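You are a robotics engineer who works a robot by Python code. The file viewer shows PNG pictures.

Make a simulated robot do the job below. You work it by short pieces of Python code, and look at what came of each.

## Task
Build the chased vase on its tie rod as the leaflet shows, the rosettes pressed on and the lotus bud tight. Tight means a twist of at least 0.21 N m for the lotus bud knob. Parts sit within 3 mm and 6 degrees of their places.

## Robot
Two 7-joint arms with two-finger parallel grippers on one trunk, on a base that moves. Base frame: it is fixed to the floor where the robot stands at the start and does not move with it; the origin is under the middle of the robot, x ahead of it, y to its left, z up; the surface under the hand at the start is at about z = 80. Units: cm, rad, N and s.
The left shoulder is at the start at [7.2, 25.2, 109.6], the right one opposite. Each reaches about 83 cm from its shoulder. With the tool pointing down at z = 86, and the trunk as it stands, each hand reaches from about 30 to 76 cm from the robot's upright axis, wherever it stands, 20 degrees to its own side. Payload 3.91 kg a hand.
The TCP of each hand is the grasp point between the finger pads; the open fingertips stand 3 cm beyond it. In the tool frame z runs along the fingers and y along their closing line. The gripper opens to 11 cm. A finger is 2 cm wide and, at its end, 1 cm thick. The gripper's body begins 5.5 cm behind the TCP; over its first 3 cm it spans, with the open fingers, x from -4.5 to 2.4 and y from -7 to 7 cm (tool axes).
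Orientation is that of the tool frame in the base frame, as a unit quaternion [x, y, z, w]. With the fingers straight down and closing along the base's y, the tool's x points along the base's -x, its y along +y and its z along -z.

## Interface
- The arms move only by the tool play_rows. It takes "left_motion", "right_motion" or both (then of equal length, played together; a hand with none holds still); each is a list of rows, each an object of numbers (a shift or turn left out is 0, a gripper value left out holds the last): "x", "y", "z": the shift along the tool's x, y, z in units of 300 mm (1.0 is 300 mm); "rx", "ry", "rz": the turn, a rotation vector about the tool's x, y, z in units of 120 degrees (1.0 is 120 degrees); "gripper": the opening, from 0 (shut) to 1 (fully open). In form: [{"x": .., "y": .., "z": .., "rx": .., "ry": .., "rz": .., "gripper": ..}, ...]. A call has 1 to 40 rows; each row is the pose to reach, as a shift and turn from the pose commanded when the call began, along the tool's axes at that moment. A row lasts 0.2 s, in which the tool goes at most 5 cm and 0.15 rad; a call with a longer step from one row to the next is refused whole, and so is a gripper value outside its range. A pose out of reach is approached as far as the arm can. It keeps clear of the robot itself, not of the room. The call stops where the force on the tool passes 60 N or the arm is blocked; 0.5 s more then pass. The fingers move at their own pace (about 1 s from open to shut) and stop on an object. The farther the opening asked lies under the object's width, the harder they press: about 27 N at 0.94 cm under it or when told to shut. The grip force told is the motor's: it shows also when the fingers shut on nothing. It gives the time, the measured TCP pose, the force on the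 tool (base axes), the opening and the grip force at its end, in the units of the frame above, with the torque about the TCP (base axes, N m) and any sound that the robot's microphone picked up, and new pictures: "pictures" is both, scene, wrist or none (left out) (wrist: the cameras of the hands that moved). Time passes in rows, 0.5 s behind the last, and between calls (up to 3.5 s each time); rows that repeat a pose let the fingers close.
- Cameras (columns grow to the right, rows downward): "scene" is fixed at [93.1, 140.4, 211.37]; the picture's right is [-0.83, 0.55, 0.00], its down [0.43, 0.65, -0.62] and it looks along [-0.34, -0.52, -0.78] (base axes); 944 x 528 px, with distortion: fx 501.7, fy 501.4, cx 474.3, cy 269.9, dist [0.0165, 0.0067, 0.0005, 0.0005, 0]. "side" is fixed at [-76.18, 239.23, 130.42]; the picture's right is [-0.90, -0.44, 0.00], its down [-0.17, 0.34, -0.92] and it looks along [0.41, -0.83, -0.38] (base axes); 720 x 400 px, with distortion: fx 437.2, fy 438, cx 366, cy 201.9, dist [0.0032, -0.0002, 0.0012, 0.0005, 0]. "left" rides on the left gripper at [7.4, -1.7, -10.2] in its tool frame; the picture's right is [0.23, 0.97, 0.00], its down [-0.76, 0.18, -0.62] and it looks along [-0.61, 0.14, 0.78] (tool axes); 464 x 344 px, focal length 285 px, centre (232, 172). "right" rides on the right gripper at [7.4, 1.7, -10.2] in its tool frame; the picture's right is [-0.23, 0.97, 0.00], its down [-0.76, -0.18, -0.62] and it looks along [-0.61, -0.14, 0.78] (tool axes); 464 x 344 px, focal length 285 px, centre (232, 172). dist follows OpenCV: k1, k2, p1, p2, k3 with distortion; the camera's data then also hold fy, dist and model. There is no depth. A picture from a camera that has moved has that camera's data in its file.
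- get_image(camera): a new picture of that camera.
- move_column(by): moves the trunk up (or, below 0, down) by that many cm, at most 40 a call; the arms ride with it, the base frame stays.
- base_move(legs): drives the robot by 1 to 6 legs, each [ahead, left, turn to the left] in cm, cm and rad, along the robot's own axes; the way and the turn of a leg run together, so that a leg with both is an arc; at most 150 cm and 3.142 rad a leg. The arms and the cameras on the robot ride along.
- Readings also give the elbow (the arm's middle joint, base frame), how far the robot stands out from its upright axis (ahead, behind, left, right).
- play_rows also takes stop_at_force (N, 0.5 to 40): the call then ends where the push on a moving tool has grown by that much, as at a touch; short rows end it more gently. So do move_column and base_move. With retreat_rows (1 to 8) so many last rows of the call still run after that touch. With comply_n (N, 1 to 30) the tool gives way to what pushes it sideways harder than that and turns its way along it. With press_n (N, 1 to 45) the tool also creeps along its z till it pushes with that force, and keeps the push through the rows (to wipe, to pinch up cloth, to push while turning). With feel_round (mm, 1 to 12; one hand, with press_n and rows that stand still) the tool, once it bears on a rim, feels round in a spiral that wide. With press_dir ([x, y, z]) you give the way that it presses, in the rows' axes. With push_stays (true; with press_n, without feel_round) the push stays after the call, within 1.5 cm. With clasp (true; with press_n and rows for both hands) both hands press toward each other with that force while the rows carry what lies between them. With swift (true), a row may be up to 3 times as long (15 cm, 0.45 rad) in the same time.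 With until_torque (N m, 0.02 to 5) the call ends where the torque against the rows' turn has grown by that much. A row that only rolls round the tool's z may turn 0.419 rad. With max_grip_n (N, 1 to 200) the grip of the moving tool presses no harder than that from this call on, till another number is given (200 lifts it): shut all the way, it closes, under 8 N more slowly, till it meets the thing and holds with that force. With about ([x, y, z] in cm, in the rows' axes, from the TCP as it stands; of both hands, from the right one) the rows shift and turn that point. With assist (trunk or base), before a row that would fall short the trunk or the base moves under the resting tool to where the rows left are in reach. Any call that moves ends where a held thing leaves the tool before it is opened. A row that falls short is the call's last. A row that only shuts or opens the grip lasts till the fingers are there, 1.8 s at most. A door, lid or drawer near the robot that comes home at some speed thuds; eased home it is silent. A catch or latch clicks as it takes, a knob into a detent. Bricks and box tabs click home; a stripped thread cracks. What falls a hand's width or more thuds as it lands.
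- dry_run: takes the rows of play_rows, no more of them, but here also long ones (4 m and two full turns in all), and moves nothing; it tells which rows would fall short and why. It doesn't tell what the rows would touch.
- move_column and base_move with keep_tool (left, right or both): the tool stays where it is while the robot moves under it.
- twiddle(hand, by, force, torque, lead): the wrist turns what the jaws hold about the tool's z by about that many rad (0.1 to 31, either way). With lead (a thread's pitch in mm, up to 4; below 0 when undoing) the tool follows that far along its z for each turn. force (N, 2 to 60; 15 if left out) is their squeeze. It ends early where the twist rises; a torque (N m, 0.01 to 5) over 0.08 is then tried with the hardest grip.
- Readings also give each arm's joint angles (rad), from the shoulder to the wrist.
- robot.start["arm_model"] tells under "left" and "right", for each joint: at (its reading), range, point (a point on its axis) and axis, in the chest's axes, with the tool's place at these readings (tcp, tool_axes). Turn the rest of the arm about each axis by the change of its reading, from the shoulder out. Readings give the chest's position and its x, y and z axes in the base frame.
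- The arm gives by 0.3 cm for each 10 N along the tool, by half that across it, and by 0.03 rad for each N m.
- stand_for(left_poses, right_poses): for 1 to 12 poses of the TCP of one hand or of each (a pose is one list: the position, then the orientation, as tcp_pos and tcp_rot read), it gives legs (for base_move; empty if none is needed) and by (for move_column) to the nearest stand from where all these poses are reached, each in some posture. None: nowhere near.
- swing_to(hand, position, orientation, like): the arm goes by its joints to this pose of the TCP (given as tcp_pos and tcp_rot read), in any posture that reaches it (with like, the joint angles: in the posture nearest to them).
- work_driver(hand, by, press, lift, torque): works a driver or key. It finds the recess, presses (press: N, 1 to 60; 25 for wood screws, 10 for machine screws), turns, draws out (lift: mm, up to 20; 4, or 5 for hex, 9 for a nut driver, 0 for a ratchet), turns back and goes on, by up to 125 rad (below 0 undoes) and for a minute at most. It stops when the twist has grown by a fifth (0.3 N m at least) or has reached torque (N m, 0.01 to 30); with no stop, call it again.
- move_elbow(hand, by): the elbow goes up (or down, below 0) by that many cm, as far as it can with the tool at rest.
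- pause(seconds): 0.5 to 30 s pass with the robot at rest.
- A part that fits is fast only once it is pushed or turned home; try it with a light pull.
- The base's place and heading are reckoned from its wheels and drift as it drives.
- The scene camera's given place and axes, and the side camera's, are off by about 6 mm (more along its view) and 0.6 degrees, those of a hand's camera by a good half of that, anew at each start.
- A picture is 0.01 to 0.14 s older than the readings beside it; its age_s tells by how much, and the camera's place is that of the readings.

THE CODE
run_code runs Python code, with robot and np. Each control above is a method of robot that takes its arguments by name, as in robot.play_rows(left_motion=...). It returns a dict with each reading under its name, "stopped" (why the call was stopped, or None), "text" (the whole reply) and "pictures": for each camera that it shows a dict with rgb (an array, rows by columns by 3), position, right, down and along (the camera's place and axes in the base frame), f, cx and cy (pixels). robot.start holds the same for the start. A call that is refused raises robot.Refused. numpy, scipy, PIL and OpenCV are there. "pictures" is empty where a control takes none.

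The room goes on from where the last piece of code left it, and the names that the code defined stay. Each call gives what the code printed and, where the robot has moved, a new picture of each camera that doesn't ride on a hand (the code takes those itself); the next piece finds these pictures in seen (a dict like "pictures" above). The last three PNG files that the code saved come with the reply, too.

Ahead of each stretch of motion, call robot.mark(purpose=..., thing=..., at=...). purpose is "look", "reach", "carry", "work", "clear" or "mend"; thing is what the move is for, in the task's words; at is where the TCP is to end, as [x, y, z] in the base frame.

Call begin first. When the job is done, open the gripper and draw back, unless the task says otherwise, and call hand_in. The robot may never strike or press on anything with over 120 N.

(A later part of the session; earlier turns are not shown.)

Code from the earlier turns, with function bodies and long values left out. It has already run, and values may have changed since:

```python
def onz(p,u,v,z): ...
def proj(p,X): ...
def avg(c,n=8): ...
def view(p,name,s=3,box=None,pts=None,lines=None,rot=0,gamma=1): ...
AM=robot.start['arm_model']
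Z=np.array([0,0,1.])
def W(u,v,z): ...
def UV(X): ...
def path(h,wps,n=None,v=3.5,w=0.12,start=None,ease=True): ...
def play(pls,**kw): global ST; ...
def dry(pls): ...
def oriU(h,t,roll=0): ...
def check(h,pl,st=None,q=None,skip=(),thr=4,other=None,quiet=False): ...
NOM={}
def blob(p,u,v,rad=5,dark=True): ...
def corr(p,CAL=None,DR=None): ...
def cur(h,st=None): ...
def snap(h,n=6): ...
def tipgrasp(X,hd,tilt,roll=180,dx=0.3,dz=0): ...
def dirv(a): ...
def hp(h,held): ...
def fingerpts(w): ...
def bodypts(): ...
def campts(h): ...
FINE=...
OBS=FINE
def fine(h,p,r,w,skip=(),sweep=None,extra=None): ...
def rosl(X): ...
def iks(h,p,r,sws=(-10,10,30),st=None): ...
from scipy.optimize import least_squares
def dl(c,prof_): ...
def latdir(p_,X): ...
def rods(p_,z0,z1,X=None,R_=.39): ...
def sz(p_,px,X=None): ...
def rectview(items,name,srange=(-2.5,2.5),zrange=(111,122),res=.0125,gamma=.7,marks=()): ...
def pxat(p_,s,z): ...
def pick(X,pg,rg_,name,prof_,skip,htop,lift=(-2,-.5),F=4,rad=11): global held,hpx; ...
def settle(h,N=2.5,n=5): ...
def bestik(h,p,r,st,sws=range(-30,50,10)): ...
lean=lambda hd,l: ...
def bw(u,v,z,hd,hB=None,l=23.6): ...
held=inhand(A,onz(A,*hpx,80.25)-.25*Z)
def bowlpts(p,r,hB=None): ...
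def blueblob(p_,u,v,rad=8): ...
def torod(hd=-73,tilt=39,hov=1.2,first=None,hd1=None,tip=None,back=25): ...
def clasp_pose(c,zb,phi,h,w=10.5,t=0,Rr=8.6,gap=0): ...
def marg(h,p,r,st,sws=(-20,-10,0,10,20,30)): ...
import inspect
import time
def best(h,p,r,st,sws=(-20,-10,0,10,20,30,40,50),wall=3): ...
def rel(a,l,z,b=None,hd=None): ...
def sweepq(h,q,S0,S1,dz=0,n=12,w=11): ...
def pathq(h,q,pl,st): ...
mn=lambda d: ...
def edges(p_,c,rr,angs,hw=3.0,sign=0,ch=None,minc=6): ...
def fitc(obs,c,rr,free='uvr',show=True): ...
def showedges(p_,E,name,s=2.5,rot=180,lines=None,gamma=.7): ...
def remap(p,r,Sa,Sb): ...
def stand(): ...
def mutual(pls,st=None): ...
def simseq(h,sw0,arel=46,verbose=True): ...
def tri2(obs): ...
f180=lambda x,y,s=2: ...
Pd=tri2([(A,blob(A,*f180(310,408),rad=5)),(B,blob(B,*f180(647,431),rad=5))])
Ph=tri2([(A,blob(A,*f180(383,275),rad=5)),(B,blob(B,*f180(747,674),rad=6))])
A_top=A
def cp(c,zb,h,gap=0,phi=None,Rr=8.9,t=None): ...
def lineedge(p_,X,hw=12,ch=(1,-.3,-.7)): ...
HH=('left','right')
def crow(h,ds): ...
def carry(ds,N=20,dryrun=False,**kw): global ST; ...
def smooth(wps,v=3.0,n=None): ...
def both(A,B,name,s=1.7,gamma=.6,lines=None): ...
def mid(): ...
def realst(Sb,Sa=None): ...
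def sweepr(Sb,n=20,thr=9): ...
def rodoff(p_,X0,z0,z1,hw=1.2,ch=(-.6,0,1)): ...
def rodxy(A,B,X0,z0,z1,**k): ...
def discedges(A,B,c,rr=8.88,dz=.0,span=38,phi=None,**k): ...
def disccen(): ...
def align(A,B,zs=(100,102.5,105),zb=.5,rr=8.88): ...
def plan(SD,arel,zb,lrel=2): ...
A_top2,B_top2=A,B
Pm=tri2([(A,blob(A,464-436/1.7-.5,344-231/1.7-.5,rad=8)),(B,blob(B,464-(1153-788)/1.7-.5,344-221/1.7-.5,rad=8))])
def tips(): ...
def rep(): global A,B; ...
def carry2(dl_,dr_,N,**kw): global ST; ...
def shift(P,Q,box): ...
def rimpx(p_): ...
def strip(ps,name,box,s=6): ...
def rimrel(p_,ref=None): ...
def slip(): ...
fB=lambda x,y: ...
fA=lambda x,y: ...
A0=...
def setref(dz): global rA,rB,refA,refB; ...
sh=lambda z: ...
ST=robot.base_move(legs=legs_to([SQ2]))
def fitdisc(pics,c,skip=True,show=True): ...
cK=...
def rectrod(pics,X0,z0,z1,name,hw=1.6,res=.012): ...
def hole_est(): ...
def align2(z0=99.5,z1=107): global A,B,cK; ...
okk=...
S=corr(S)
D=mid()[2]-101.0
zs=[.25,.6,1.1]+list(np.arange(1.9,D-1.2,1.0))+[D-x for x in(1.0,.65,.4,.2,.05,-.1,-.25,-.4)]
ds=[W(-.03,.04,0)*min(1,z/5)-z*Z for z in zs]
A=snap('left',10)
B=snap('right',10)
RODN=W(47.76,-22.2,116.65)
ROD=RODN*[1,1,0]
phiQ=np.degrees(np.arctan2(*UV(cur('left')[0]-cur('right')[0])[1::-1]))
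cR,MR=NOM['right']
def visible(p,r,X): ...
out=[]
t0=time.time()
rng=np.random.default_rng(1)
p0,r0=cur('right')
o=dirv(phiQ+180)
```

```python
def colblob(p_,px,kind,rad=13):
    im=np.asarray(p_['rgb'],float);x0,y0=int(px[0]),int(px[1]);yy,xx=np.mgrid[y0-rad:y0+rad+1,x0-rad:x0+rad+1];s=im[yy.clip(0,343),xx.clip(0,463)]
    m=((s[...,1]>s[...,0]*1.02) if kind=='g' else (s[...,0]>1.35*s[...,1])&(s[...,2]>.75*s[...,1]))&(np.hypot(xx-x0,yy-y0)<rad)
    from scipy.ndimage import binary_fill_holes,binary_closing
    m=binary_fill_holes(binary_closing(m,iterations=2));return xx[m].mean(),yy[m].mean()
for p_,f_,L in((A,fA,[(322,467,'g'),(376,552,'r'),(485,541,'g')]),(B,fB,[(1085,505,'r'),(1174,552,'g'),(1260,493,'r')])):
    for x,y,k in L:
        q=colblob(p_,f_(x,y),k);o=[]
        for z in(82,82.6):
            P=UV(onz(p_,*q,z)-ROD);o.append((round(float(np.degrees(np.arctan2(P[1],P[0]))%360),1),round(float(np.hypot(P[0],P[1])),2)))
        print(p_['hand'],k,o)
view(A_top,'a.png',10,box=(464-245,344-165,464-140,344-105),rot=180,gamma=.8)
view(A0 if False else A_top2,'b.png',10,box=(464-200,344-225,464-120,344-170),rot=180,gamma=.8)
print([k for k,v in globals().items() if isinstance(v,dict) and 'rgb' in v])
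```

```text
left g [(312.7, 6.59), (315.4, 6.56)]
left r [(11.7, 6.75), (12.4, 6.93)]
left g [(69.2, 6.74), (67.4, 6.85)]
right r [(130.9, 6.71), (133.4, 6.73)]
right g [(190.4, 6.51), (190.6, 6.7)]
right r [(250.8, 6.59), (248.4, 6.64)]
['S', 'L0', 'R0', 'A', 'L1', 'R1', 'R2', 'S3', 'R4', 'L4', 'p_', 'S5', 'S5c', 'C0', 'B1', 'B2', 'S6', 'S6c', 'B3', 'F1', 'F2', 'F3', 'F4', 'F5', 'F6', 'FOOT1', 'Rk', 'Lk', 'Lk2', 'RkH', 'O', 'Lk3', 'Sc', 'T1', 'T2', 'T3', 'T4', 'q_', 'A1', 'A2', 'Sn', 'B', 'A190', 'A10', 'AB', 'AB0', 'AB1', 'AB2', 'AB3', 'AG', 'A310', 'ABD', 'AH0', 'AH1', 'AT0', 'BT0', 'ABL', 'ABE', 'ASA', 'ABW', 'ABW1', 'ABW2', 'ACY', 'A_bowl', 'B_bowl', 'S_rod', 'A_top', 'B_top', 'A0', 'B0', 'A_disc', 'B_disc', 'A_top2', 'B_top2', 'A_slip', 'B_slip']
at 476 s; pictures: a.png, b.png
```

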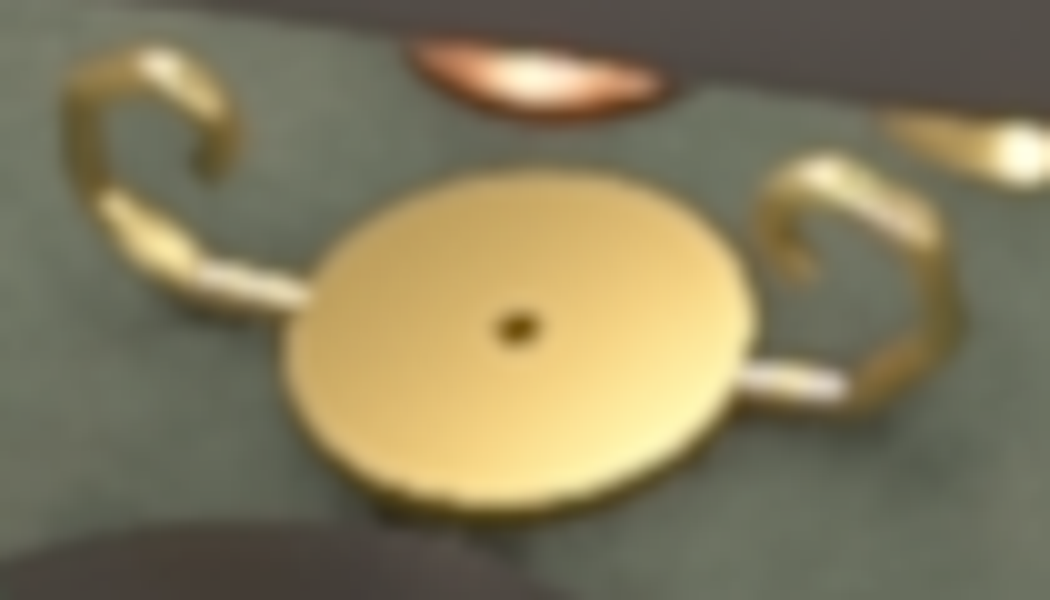

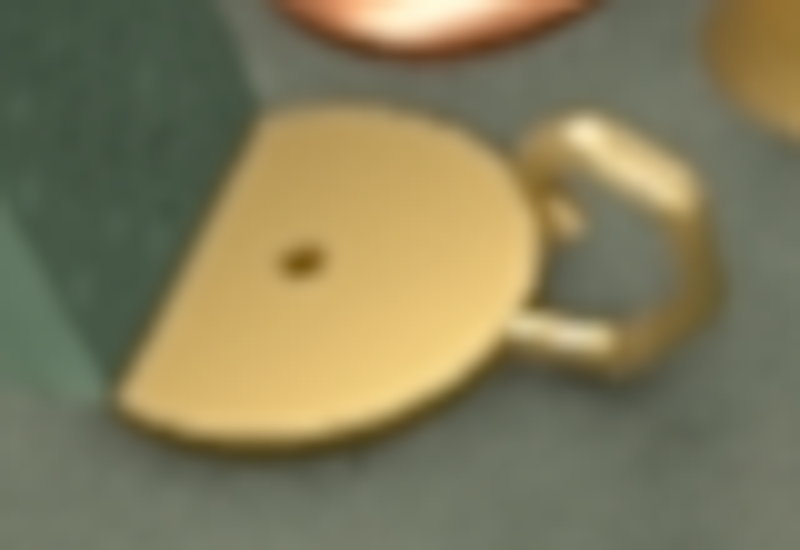

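```python
fz=lambda x,y:(464-140-x/10-.5,344-105-y/10-.5)
Lp=[(305,297),(200,272),(100,200),(78,97),(150,64),(230,128),(205,175)];Rp=[(745,378),(850,388),(945,332),(928,228),(825,174),(770,215),(800,265)]
def res(x):
    o=[]
    for i,(a,b) in enumerate(zip(Lp,Rp)):
        r_,z_=x[1+2*i],x[2+2*i]
        o+=list(proj(A_top,Ph*[1,1,0]+dirv(x[0])*r_+z_*Z)[0]-fz(*a))+list(proj(A_top,Ph*[1,1,0]-dirv(x[0])*r_+z_*Z)[0]-fz(*b))
    return o+[(x[2]-81.1)*5]
f=least_squares(res,[0,4,81.1,5.5,81.3,7,82.5,7,84.5,5.8,85.3,4.6,84.5,5,83.6]);print(f.x.round(2),np.abs(f.fun).max())
HP=f.x[1:].reshape(-1,2)-[0,80.8];PSI0=f.x[0]
print(UV(Ph),UV(Pd),UV(Pm))
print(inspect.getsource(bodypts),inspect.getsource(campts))
```

```text
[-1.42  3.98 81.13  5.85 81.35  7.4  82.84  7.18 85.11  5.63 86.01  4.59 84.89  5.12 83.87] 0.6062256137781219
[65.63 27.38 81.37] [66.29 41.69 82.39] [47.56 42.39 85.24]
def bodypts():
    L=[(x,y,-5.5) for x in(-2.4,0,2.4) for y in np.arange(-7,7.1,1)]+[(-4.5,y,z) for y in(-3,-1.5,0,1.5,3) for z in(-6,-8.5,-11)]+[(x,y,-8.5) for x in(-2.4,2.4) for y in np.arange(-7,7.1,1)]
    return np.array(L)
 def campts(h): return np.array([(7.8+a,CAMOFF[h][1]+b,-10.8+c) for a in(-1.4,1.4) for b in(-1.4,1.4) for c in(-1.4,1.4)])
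at 476 s; pictures: none, as the robot has not moved
```

```python
for k in('h1','h2'):OBS.pop(k,None)
XH=W(65.6,27.9,80.85)
def hwire(c,psi): 
    P=np.vstack([np.linspace(HP[i],HP[i+1],6) for i in range(len(HP)-1)]);return [np.array([c+s*dirv(psi)*r_+z_*Z for r_,z_ in P]) for s in(1,-1)]
def dense(w):
    L=[(x,y,-5.5) for x in np.arange(-2.4,2.41,.4) for y in np.arange(-7,7.1,.5)]+[(2.4,y,z) for z in np.arange(-8.5,-5.5,.5) for y in np.arange(-7,7.1,.5)]
    return np.vstack([np.array(L),fingerpts(w),campts('left')])
def hclear(p,r,w,c,psi):
    Xp=p+r.apply(dense(w));Wp=np.vstack(hwire(c,psi));return round(float(np.linalg.norm(Xp[:,None]-Wp[None],axis=2).min()-.33),2)
for hp_ in(-1,-10,-16,-22):
    pg,rg_=tipgrasp(XH+.1*Z,hp_,38,0,.12);print(hp_,hclear(pg,rg_,9.1,XH,PSI0),sorted(fine('left',pg,rg_,9.1,skip=('handle','slat1','slat2')).items(),key=lambda x:x[1])[:4])
hp_=-16;pg,rg_=tipgrasp(XH+.1*Z,hp_,38,0,.12);az=rg_.apply([0,0,1]);G=9.1/11
p0,r0=cur('left');o=dirv(phiQ)
wl=[(p0+o*1.2+.25*Z,r0,1),(p0+o*2.2+W(-.5,2,4),r0,1),(W(55,-3,110),oriU(-120,15,0),.95),(W(57,20,101),oriU(-52,30,0),.87),(pg-az*5+4.5*Z,rg_,G),(pg-az*1.5+3.2*Z,rg_,G)]
rO=oriU(16,80,12);pO=ROD+dirv(187)*29.5+108.5*Z-rO.apply(cR);print(UV(pO),[visible(pO,rO,ROD+z*Z) for z in(106,121)])
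p1,r1=cur('right')
plL=path('left',wl,v=3.8,w=.125);n=len(plL)
plR=path('right',[(p1-o*1.2+.25*Z,r1,1),(p1-o*2.5+W(0,.3,3),r1,1),(pO,rO,1)],v=3.8,w=.1);plR+=[plR[-1]]*(n-len(plR))
# a slow first row for both, to part the fingers from the rim
pls={'left':[(p0+o*.3+.08*Z,r0,1)]+plL,'right':[(p1-o*.3+.08*Z,r1,1)]+plR}
print(n,[UV(x[0]-p0).round(1).tolist() for x in pls['left'][:4]],[UV(x[0]-p1).round(1).tolist() for x in pls['right'][:4]])
for h in HH:check(h,pls[h][2:],thr=5)
print(mutual(pls),dry({'left':pls['left']+[(pg,rg_,G)],'right':pls['right']+[pls['right'][-1]]}))
ra=oriU(hp_+72-180,38,0);print(iks('left',*tipgrasp(RODN+1.2*Z,hp_+72-180,38,0,.12)))
```

```text
-1 0.69 [('cudome', 0.79), ('dish', 1.11), ('neck', 1.23), ('wash', 6.67)]
-10 0.73 [('cudome', 0.98), ('dish', 1.11), ('neck', 1.58), ('wash', 7.5)]
-16 0.8 [('dish', 1.11), ('cudome', 1.27), ('neck', 2.16), ('wash', 7.6)]
-22 0.91 [('dish', 1.17), ('cudome', 1.59), ('neck', 2.49), ('wash', 7.87)]
[ 30.17 -25.79 113.49] [(array([197.56,   6.56]), np.float64(6.852183911896436), np.float64(-0.0808506049840585)), (array([260.59, 147.8 ]), np.float64(34.08779671159116), np.float64(1.2707929783934626))]
26 [[0.3, 0.1, 0.1], [1.1, 0.4, 0.3], [1.6, 1.8, 2.8], [1.5, 3.9, 4.4]] [[-0.3, -0.1, 0.1], [-1.2, -0.4, 0.3], [-2.3, -0.6, 3.0], [-3.3, -0.7, 4.0]]
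left n 25 err 0.02 0.000 q [ 0.51  1.54 -1.14  2.04  0.26 -0.78  1.68] margin 0.19 j6 dq 0.22 elb [ 45.  54. 123.] {'neck': (3.0, 'finger', 24), 'stack': (3.6, 'finger', 0), 'stack2': (4.0, 'finger', 0)}
right n 25 err 0.01 0.000 q [ 0.54  0.62 -0.38  2.15  1.22 -0.79 -0.08] margin 0.20 j6 dq 0.11 elb [-15. -30. 101.] {'wall': (3.4, 'elbow', 5), 'stack': (4.1, 'finger', 0), 'stack2': (4.6, 'finger', 0)}
(9.4, 'motor', 'motor') every row is in reach
[(-10, [1.76, 0.41, -1.35, 1.25, 1.92, -1.27, -0.62], 0.74, {}), (10, [1.97, 0.42, -1.73, 1.25, 2.24, -1.09, -0.73], 0.62, {}), (30, [2.17, 0.36, -2.09, 1.25, 2.62, -0.95, -0.92], 0.24, {})]
at 476 s; pictures: scene, side
```

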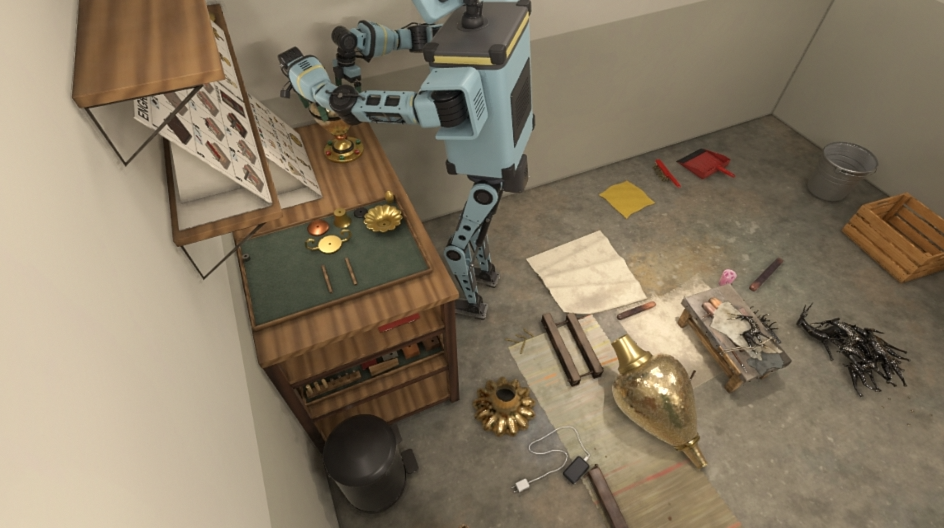

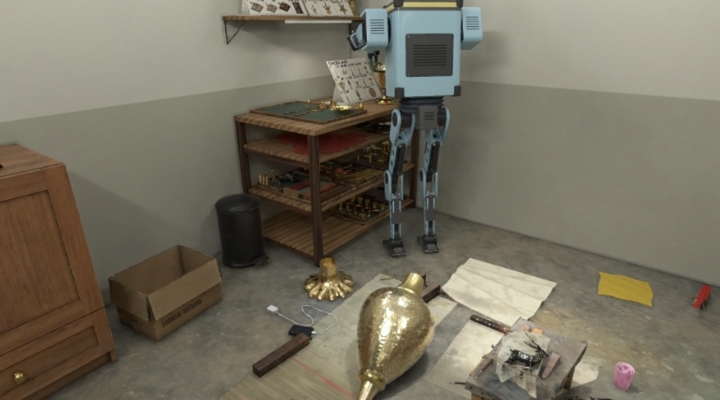

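```python
rO=oriU(16,75,12);pO=ROD+dirv(187)*29.5+109*Z-rO.apply(cR);print(UV(pO),[visible(pO,rO,ROD+z*Z) for z in(104,121)])
plR=path('right',[(p1-o*1.2+.25*Z,r1,1),(p1-o*2.5+W(0,.5,3),r1,1),(pO,rO,1)],v=3.0,w=.085);plR+=[plR[-1]]*(n-len(plR))
pls={'left':[(p0+o*.3+.08*Z,r0,1)]+plL,'right':[(p1-o*.3+.08*Z,r1,1)]+plR}
check('right',pls['right'][2:],thr=5);print([hclear(p,r,11*g_,XH,PSI0) for p,r,g_ in plL[-6:]])
t=dry(pls);print(t)
if t.startswith('every'):
    robot.mark(purpose='reach',thing='handle ring',at=pg.tolist())
    play(pls);A=snap('left',10);B=snap('right',12)
    view(A,'a.png',2.5,rot=180,gamma=.8,lines=hwire(XH*[1,1,0]+80.8*Z,PSI0)+dl(XH*[1,1,0],[(3.98,81.37)]))
    view(B,'b.png',2.5,rot=180,gamma=.8,lines=dl(ROD,[(4.3,105.5),(8.56,101.1)]))
```

```text
[ 30.54 -25.68 112.99] [(array([198.5 ,   7.29]), np.float64(6.994648989214494), np.float64(-0.051270221109407155)), (array([267.49, 167.29]), np.float64(38.15837927965821), np.float64(1.4373446978615116))]
right n 25 err 0.01 0.000 q [ 0.59  0.63 -0.42  2.15  1.18 -0.87 -0.  ] margin 0.22 j6 dq 0.10 elb [-14. -31. 102.] {'wall': (3.5, 'elbow', 7), 'stack': (3.3, 'finger', 0), 'stack2': (4.1, 'finger', 0)}
[8.41, 7.55, 5.97, 4.44, 4.08, 4.01]
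every row is in reach
t 481.7 stopped: None
left pos [67.25 16.95 88.13] uv [63.33 28.26 88.13] F [0.5, -0.9, -0.7] M [0.0, 0.0, -0.02] w 9.12 g 0.2 elbow uv [ 44.68  54.25 122.55] q [0.571, 1.536, -1.208, 2.04, 0.264, -0.789, 1.682]
right pos [ 25.65 -30.51 112.91] uv [ 30.51 -25.65 112.91] F [0.0, -1.2, 0.6] M [0.03, -0.03, 0.02] w 10.98 g 0.1 elbow uv [-13.72 -30.46 102.13] q [0.581, 0.63, -0.415, 2.152, 1.168, -0.864, -0.01]
  > left joints allow a turn about the tool's z of: [4.712, -1.222]
  > right joints allow a turn about the tool's z of: [3.316, -6.109]
at 482 s; pictures: scene, side, a.png, b.png
```

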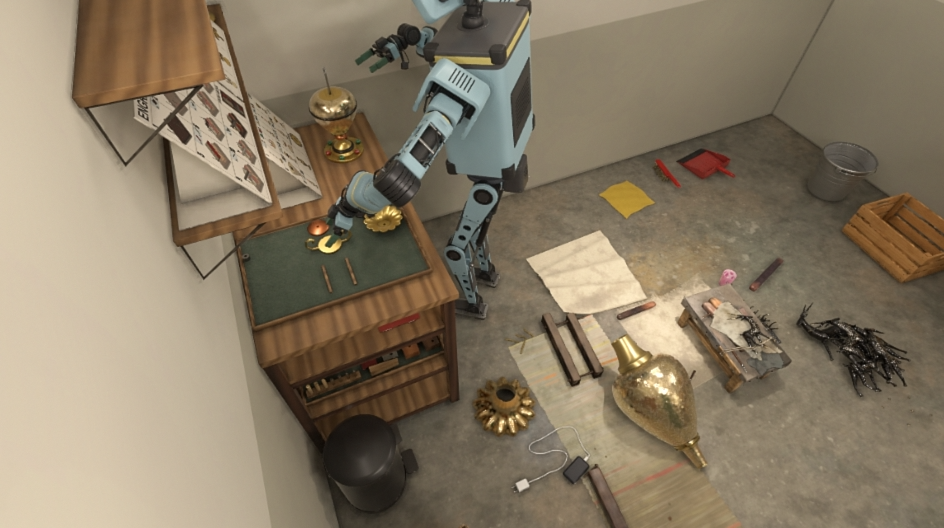

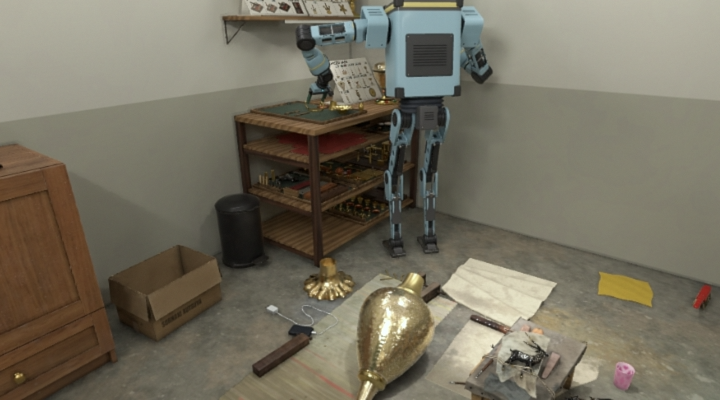

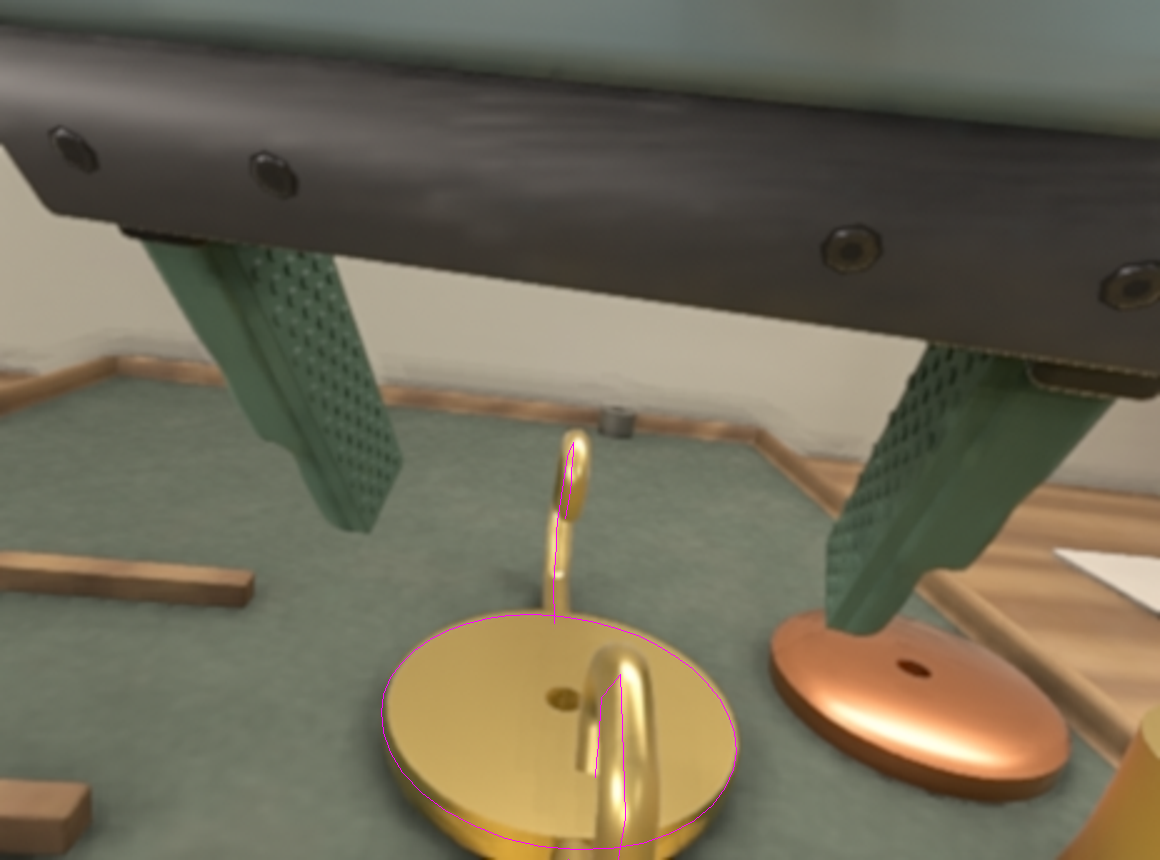

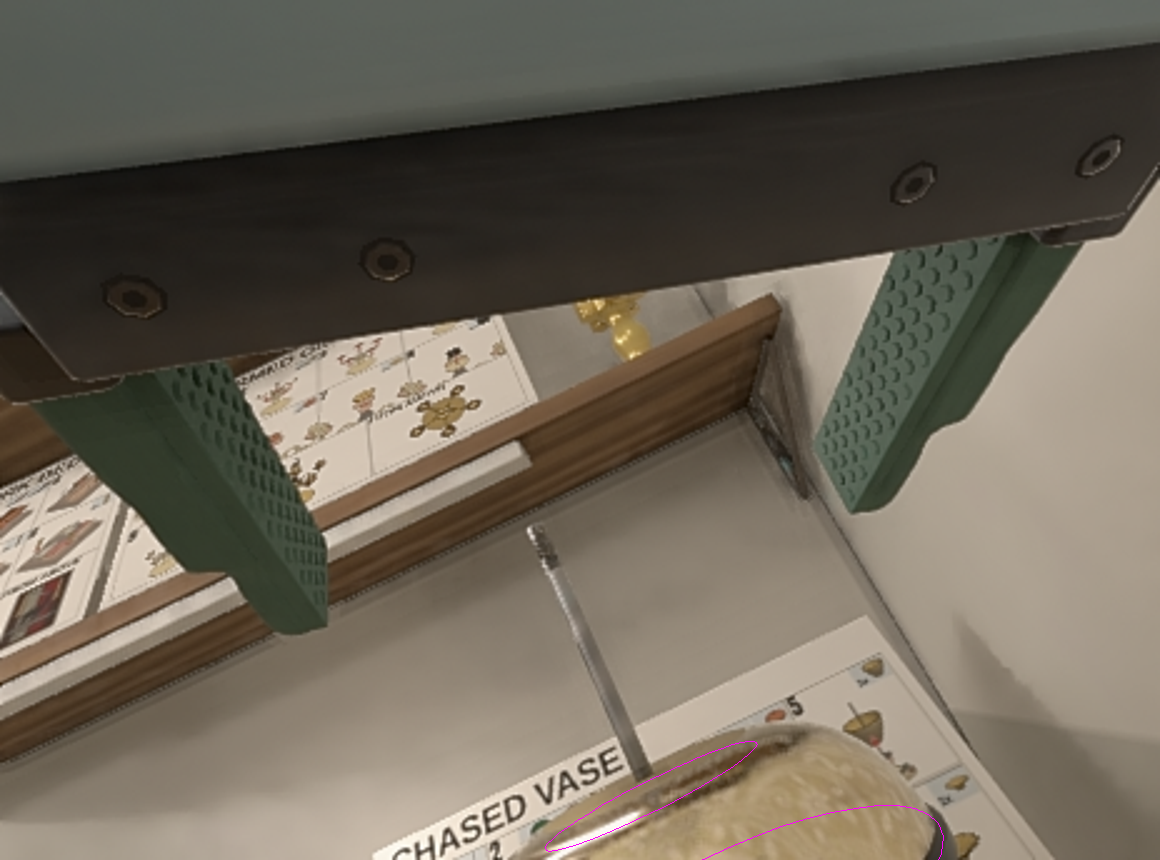

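```python
RT=RODN.copy();RTL=RODN.copy()
rectview([B],'b.png',srange=(-9.5,9.5),zrange=(100,118),res=.02)
print(rods(B,107,109),rods(B,110,112),rods(B,112.5,114.2),rods(B,115,116))
c=XH*[1,1,0]+81.37*Z
E=edges(A,c,3.98,[a for a in range(-100,100,4) if abs(a)>10],hw=4,sign=1,ch=[-1,0,1],minc=3);cH,rH=fitc([(A,E)],c,3.98,'uvz')
hh=blob(A,*f180(563,699,2.5),rad=7);print([UV(onz(A,*hh,z)) for z in(81.3,81.4,81.5)])
S=avg('scene',16);S['hand']='scene';S=corr(S);view(S,'a.png',9,box=(295,60,375,170),gamma=.7,lines=dl(ROD,[(8.88,101.05)]))
```

```text
(np.float64(-0.03), np.float64(0.37)) (np.float64(-0.03), np.float64(0.37)) (np.float64(0.0), np.float64(0.36)) (np.float64(-0.02), np.float64(0.36))
{'u': 65.774, 'v': 27.815, 'z': 81.408, 'r': 3.98} n 45 med 0.04 p90 0.10
[array([65.9 , 27.82, 81.3 ]), array([65.76, 27.84, 81.4 ]), array([65.63, 27.86, 81.5 ])]
at 482 s; pictures: b.png, a.png
```

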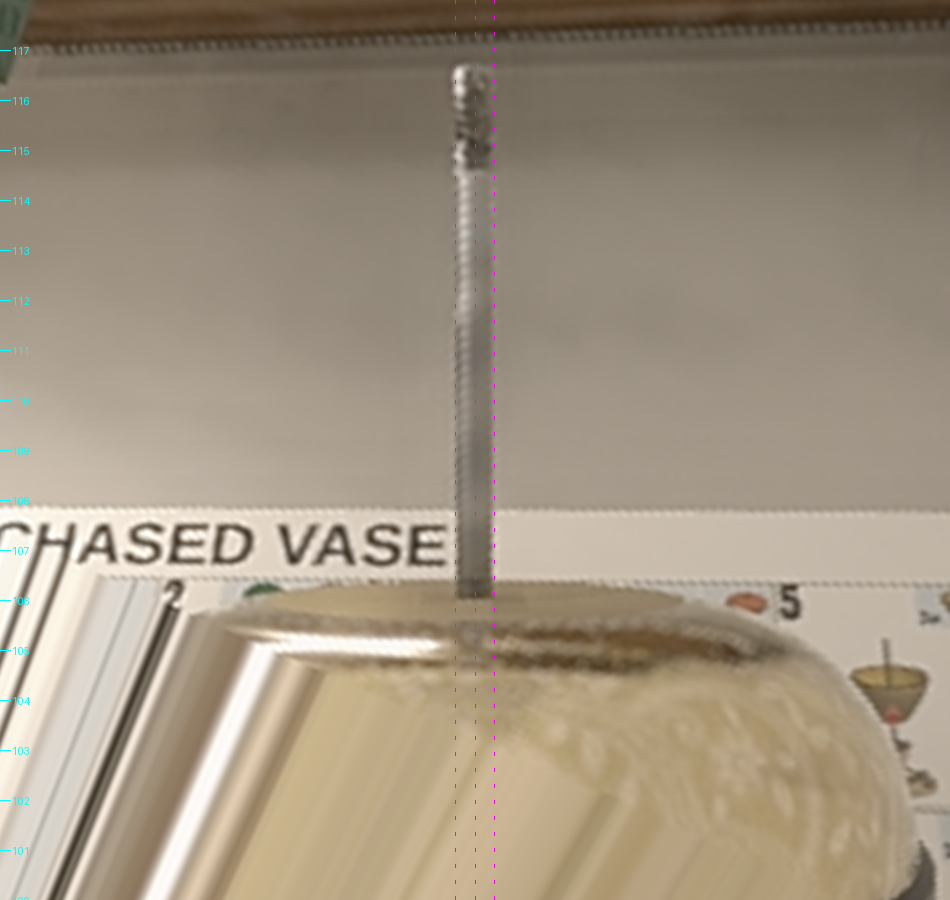

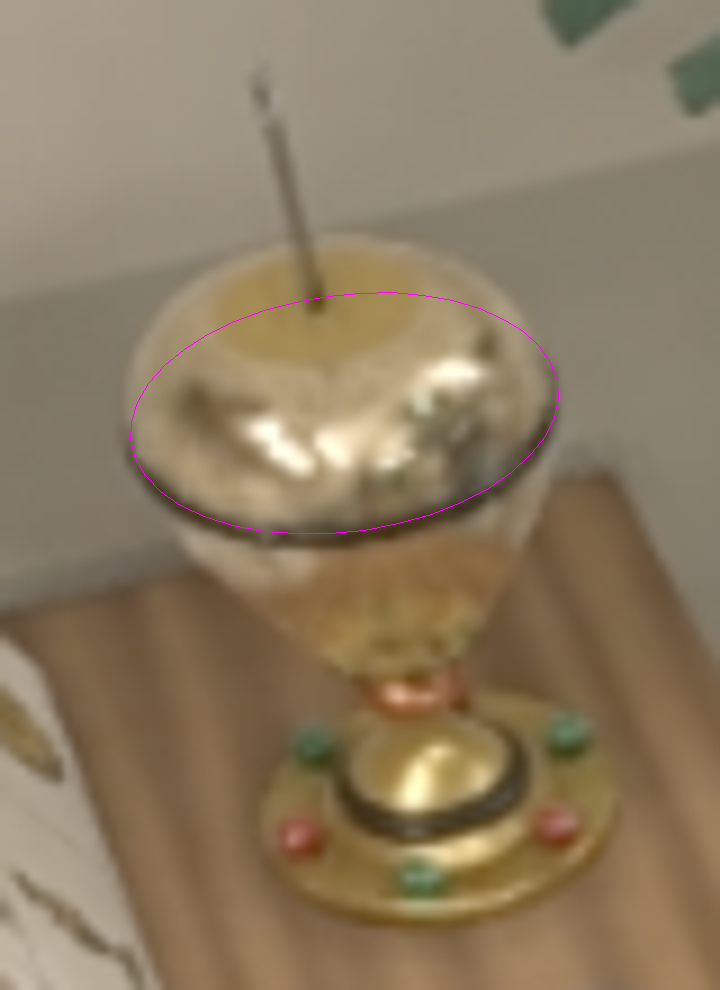

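```python
OBS['stack2']=(47.76,-22.2,6.5,106.1);OBS['handle']=(65.77,27.82,3.98,81.4)
XH=W(65.77,27.82,80.85);hp_=-21
pg,rg_=tipgrasp(XH+.06*Z,hp_,38,0,.1);az=rg_.apply([0,0,1])
pl=path('left',[(pg-az*1.8,rg_),(pg,rg_)],v=1.0);print([hclear(p,r,9.1,XH,PSI0) for p,r,_ in pl])
# the copper dome, seen on the way
cc=onz(A,*blob(A,*f180(913,668,2.5),rad=9),82.2);print('cudome',UV(cc));A_h=A
prof=[(3.98,0),(3.98,.55),(.44,.55)]
ok=pick(XH,pg,rg_,'handle ring',prof,('handle','slat1','slat2'),.55,lift=(-.3,0),rad=8);print(ok)
```

```text
[3.73, 3.29, 2.86, 2.51, 1.82, 1.12, 0.83]
cudome [66.79 18.76 82.2 ]
[('dish', (1.11, 6)), ('cudome', (1.36, 6)), ('neck', (2.29, 2)), ('wash', (7.83, 6))]
t 484.2 stopped: None
left pos [68.58 16.67 83.83] uv [64.69 28.21 83.83] F [-0.8, 0.7, 3.2] M [-0.08, 0.09, -0.08] w 9.11 g 0.1 elbow uv [ 45.13  53.1  119.74] q [0.534, 1.447, -1.229, 1.878, 0.166, -0.653, 1.658]
  > left joints allow a turn about the tool's z of: [4.712, -1.396]
lowz 80.87181297947275 err [ 0.03  0.01 -0.08]
t 485.2 stopped: None
left pos [68.58 16.65 83.83] uv [64.7  28.19 83.83] F [0.3, 0.1, 2.8] M [0.06, 0.06, 0.0] w 7.61 g 26.9 elbow uv [ 45.46  53.12 119.86] q [0.534, 1.447, -1.227, 1.878, 0.166, -0.651, 1.658]
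  > left joints allow a turn about the tool's z of: [4.712, -1.396]
[0.94 0.03 3.  ] 80.87562989516272
(np.float64(228.1430609975148), np.float64(123.41430490579911))
t 486.7 stopped: None
left pos [68.33 16.66 89.73] uv [64.45 28.16 89.73] F [0.3, 0.2, -2.0] M [0.0, 0.01, 0.01] w 7.61 g 27.2 elbow uv [ 44.59  54.6  124.18] q [0.576, 1.578, -1.178, 2.03, 0.318, -0.698, 1.566]
  > left joints allow a turn about the tool's z of: [4.538, -1.396]
(np.float64(228.15555371020722), np.float64(123.4187318701866))
True
at 487 s; pictures: scene, side, b.png, a.png
```

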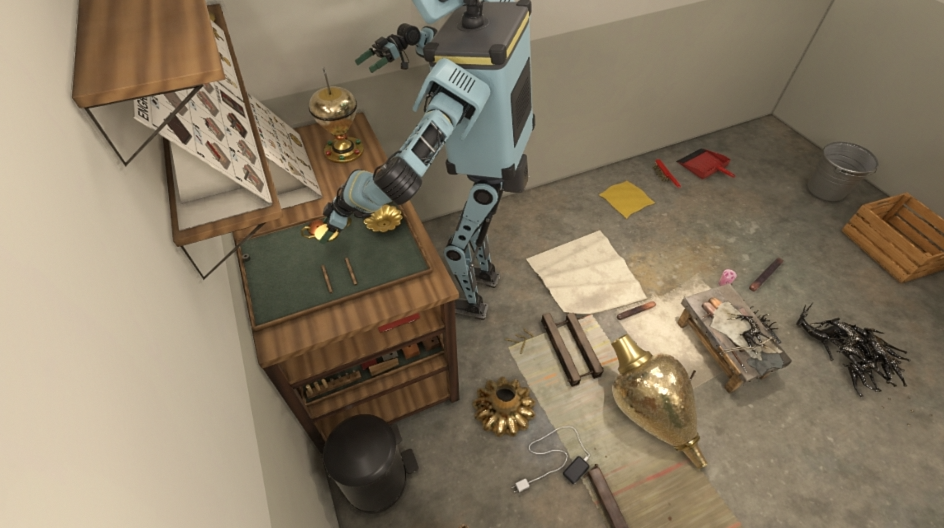

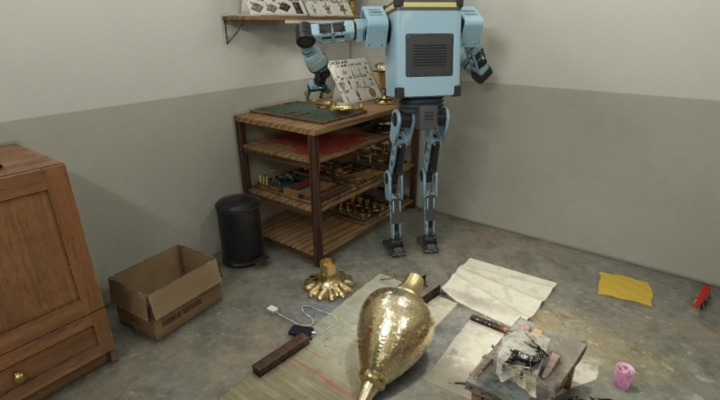

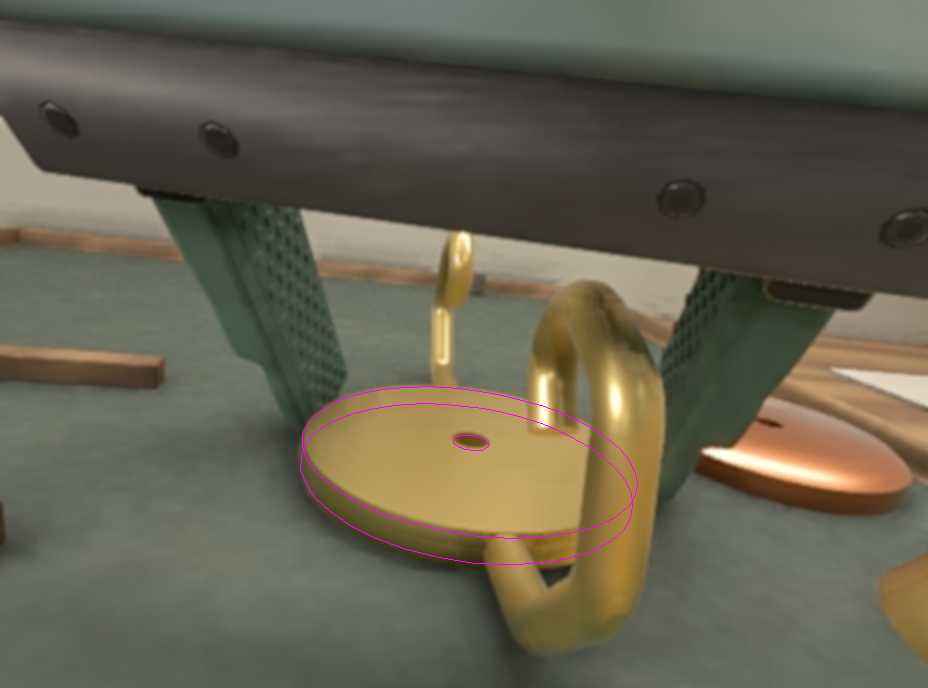

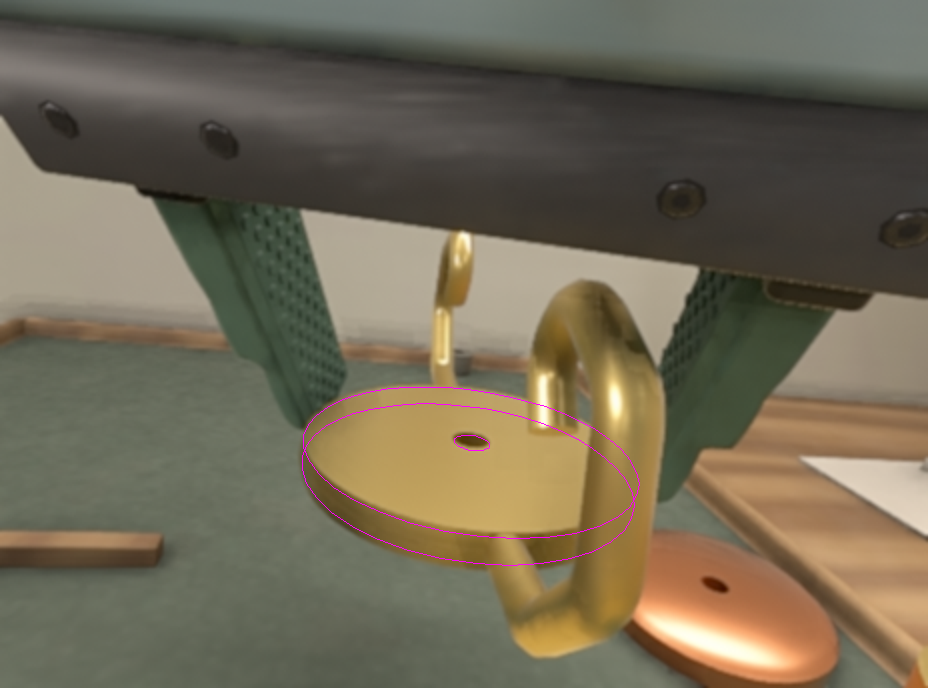

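```python
c=hp('left',held)
def fitpsi(p_,c,obs,psi):
    def res(x):
        o=[]
        for s,i,px in obs:
            P=np.array([c+s*dirv(x[0])*HP[j][0]+HP[j][1]*Z for j in i]);q=proj(p_,P);t=q[-1]-q[0];t/=np.linalg.norm(t);o.append((np.array(px)-q[0])@[t[1],-t[0]])
        return o
    f=least_squares(res,[psi]);print('psi',f.x.round(2),np.round(f.fun,1));return f.x[0]
psi=fitpsi(A,c,[(-1,(0,1),f180(510,543)),(-1,(2,3),f180(622,470)),(1,(0,1),f180(444,380)),(1,(2,3),f180(442,315))],-1)
Pcu=tri2([(A_h,blob(A_h,*f180(913,668,2.5),rad=9)),(A,blob(A,*f180(714,585),rad=9))]);A_h2=A
hdP=hp_+(71-psi)-180;print(hdP)
def torod2(hd,tilt,hd0,hov=1.2,first=None,back=11):
    rf=lambda h_:oriU(h_,tilt,0);ra=rf(hd);pa=RTL+hov*Z-ra.apply(held);hh=lambda s:rf(hd0+(hd-hd0)*s)
    c0=hp('left',held);cs=[(c0*.8+RTL*.2)*[1,1,0]+(c0[2]+13)*Z,(c0*.42+RTL*.58)*[1,1,0]+W(0,0,116.3),RTL+W(1,7,hov+2.0),RTL+W(.1,1,hov+.8)]
    wps=[(x-hh(s).apply(held),hh(s)) for x,s in zip(cs,(.25,.7,.96,1))]+[(pa,ra)]
    pl=path('left',wps,v=4.0,w=.12);check('left',pl,thr=6);t=dry({'left':pl+[(pa-back*Z,ra,None)]});print(t)
    print([UV(p+r.apply(held)).round(1).tolist() for p,r,_ in pl[::2]]);return pl,t.startswith('every')
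pl,ok=torod2(hdP,38,hp_)
```

```text
psi [2.03] [-31.1 -17.8  15.6   4.7]
tri [51.56 30.12 91.6 ] [[8.1, -18.4], [-6.1, 17.0]] [[51.56, 30.12], [51.56, 30.12]]
-132.0282938644907
left n 20 err 0.01 0.000 q [ 1.55  0.27 -0.91  1.13  1.62 -1.59 -0.75] margin 0.29 j4 dq 0.20 elb [ 50.  14. 123.] {'rod': (3.3, 'finger', 19)}
every row is in reach
[[65.2, 27.0, 88.0], [63.8, 22.9, 93.6], [62.1, 18.2, 99.4], [60.4, 13.4, 104.6], [58.8, 8.5, 109.6], [57.0, 3.4, 113.8], [54.8, -2.1, 116.6], [51.6, -8.3, 118.8], [48.8, -15.0, 119.8], [47.8, -21.3, 118.6]]
at 487 s; pictures: scene, side
```

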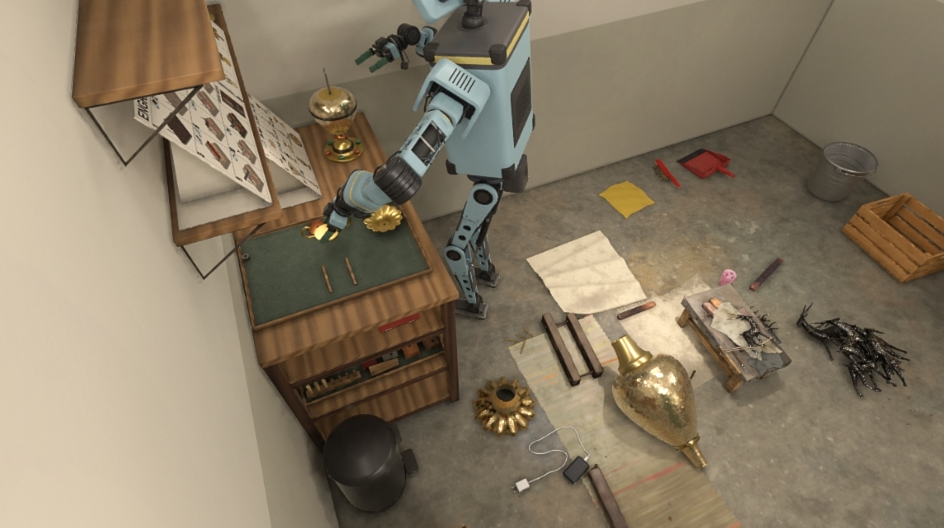

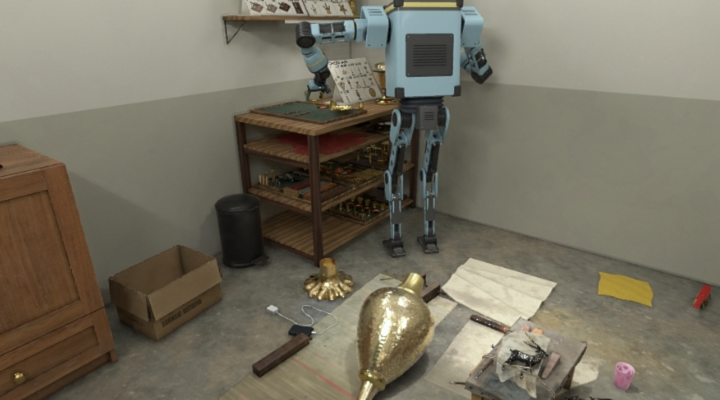

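```python
A=snap('left',10);c=hp('left',held)
psi=fitpsi(A,c,[(-1,(0,1),f180(510,543)),(-1,(2,3),f180(622,470)),(1,(0,1),f180(444,380)),(1,(2,3),f180(442,315))],-1)
Pcu=tri2([(A_h,blob(A_h,*f180(913,668,2.5),rad=9)),(A,blob(A,*f180(714,585),rad=9))]);A_h2=A
view(A,'a.png',2,rot=180,gamma=.8,lines=hwire(c,psi))
hdP=hp_+(71-psi)-180;print(hdP);pl,ok=torod2(hdP,38,hp_)
```

```text
psi [-0.98] [1.8 0.7 0.4 0. ]
tri [67.16 18.48 81.97] [[0.1, -0.0], [-0.1, 0.0]] [[67.16, 18.48], [67.16, 18.49]]
-129.01982588598116
left n 20 err 0.01 0.000 q [ 1.54  0.28 -0.91  1.17  1.6  -1.56 -0.69] margin 0.29 j4 dq 0.19 elb [ 50.  15. 122.] {'rod': (3.3, 'finger', 19)}
every row is in reach
[[65.2, 27.0, 88.0], [63.8, 23.0, 93.5], [62.2, 18.4, 99.2], [60.5, 13.5, 104.4], [58.8, 8.6, 109.4], [57.0, 3.5, 113.7], [54.8, -2.1, 116.6], [51.6, -8.4, 118.8], [48.8, -15.1, 119.8], [47.8, -21.3, 118.6]]
at 487 s; pictures: scene, side, a.png
```

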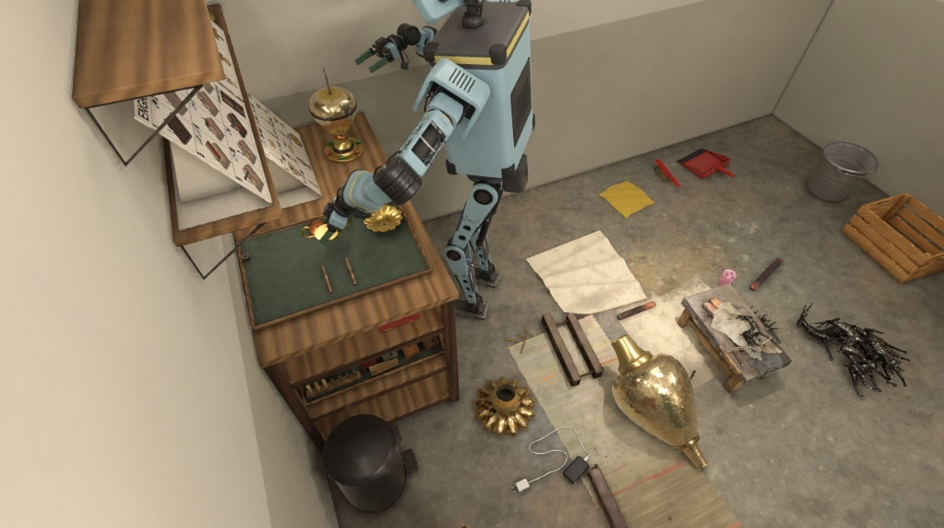

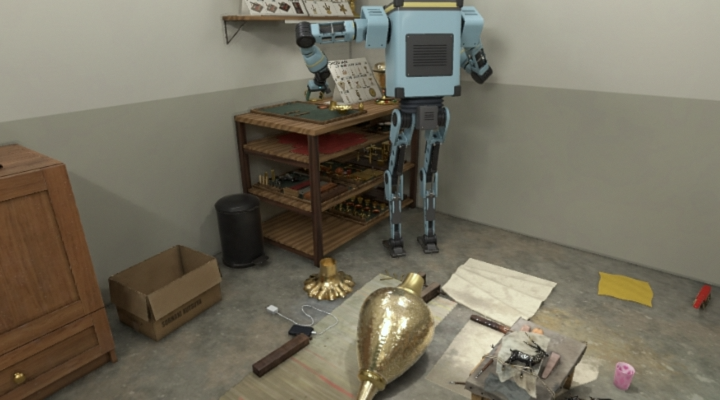

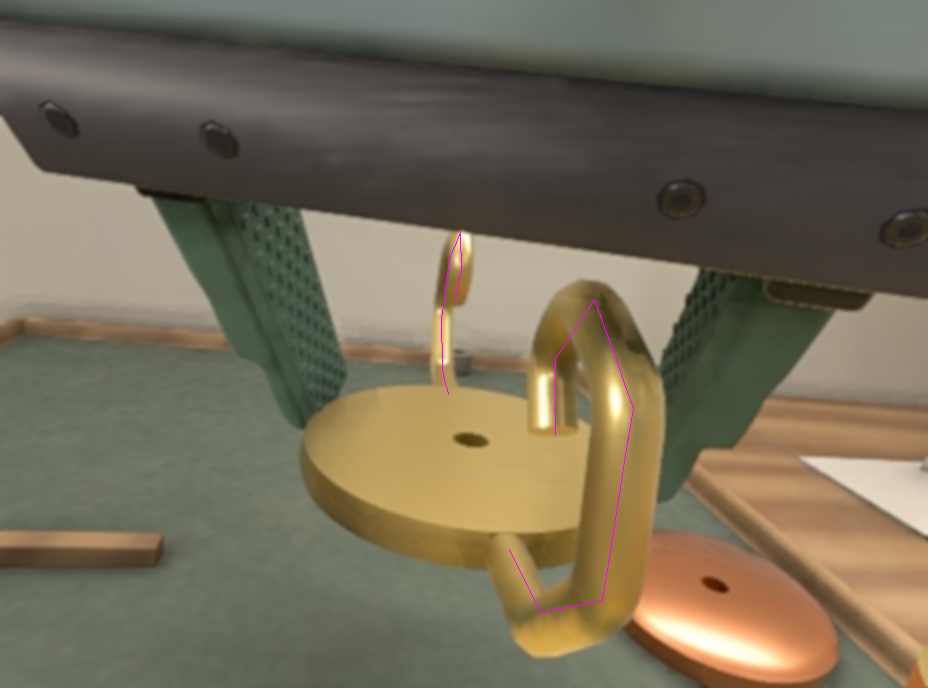

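```python
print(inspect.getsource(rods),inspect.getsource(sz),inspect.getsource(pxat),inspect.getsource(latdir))
play({'left':pl})
A=snap('left',10);B=snap('right',10);print(UV(hp('left',held)))
rectview([A,B],'a.png',srange=(-4.5,4.5),zrange=(108,122),res=.016)
view(A,'b.png',2,rot=180,gamma=.8,lines=dl(ROD,[(8.88,101.05),(4.3,106.05)]))
```

```text
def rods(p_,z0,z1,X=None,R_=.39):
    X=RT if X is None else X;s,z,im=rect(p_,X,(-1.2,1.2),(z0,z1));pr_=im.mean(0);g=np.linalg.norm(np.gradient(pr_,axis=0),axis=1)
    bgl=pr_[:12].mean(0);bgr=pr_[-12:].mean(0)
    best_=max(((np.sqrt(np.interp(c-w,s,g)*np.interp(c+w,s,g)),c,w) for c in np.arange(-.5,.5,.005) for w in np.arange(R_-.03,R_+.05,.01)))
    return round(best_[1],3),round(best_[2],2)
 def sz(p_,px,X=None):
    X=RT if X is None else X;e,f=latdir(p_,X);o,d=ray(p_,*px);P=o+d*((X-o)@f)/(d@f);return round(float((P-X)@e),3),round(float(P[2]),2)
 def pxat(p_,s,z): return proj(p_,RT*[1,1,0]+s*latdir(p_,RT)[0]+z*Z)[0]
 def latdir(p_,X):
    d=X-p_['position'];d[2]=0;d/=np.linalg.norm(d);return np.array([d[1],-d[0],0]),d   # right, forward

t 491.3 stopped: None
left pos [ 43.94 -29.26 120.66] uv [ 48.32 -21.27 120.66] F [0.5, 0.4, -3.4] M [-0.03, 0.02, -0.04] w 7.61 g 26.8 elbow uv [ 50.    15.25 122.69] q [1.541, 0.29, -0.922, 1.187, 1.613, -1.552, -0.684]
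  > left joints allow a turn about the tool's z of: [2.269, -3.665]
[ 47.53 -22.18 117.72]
at 491 s; pictures: scene, side, a.png, b.png
```

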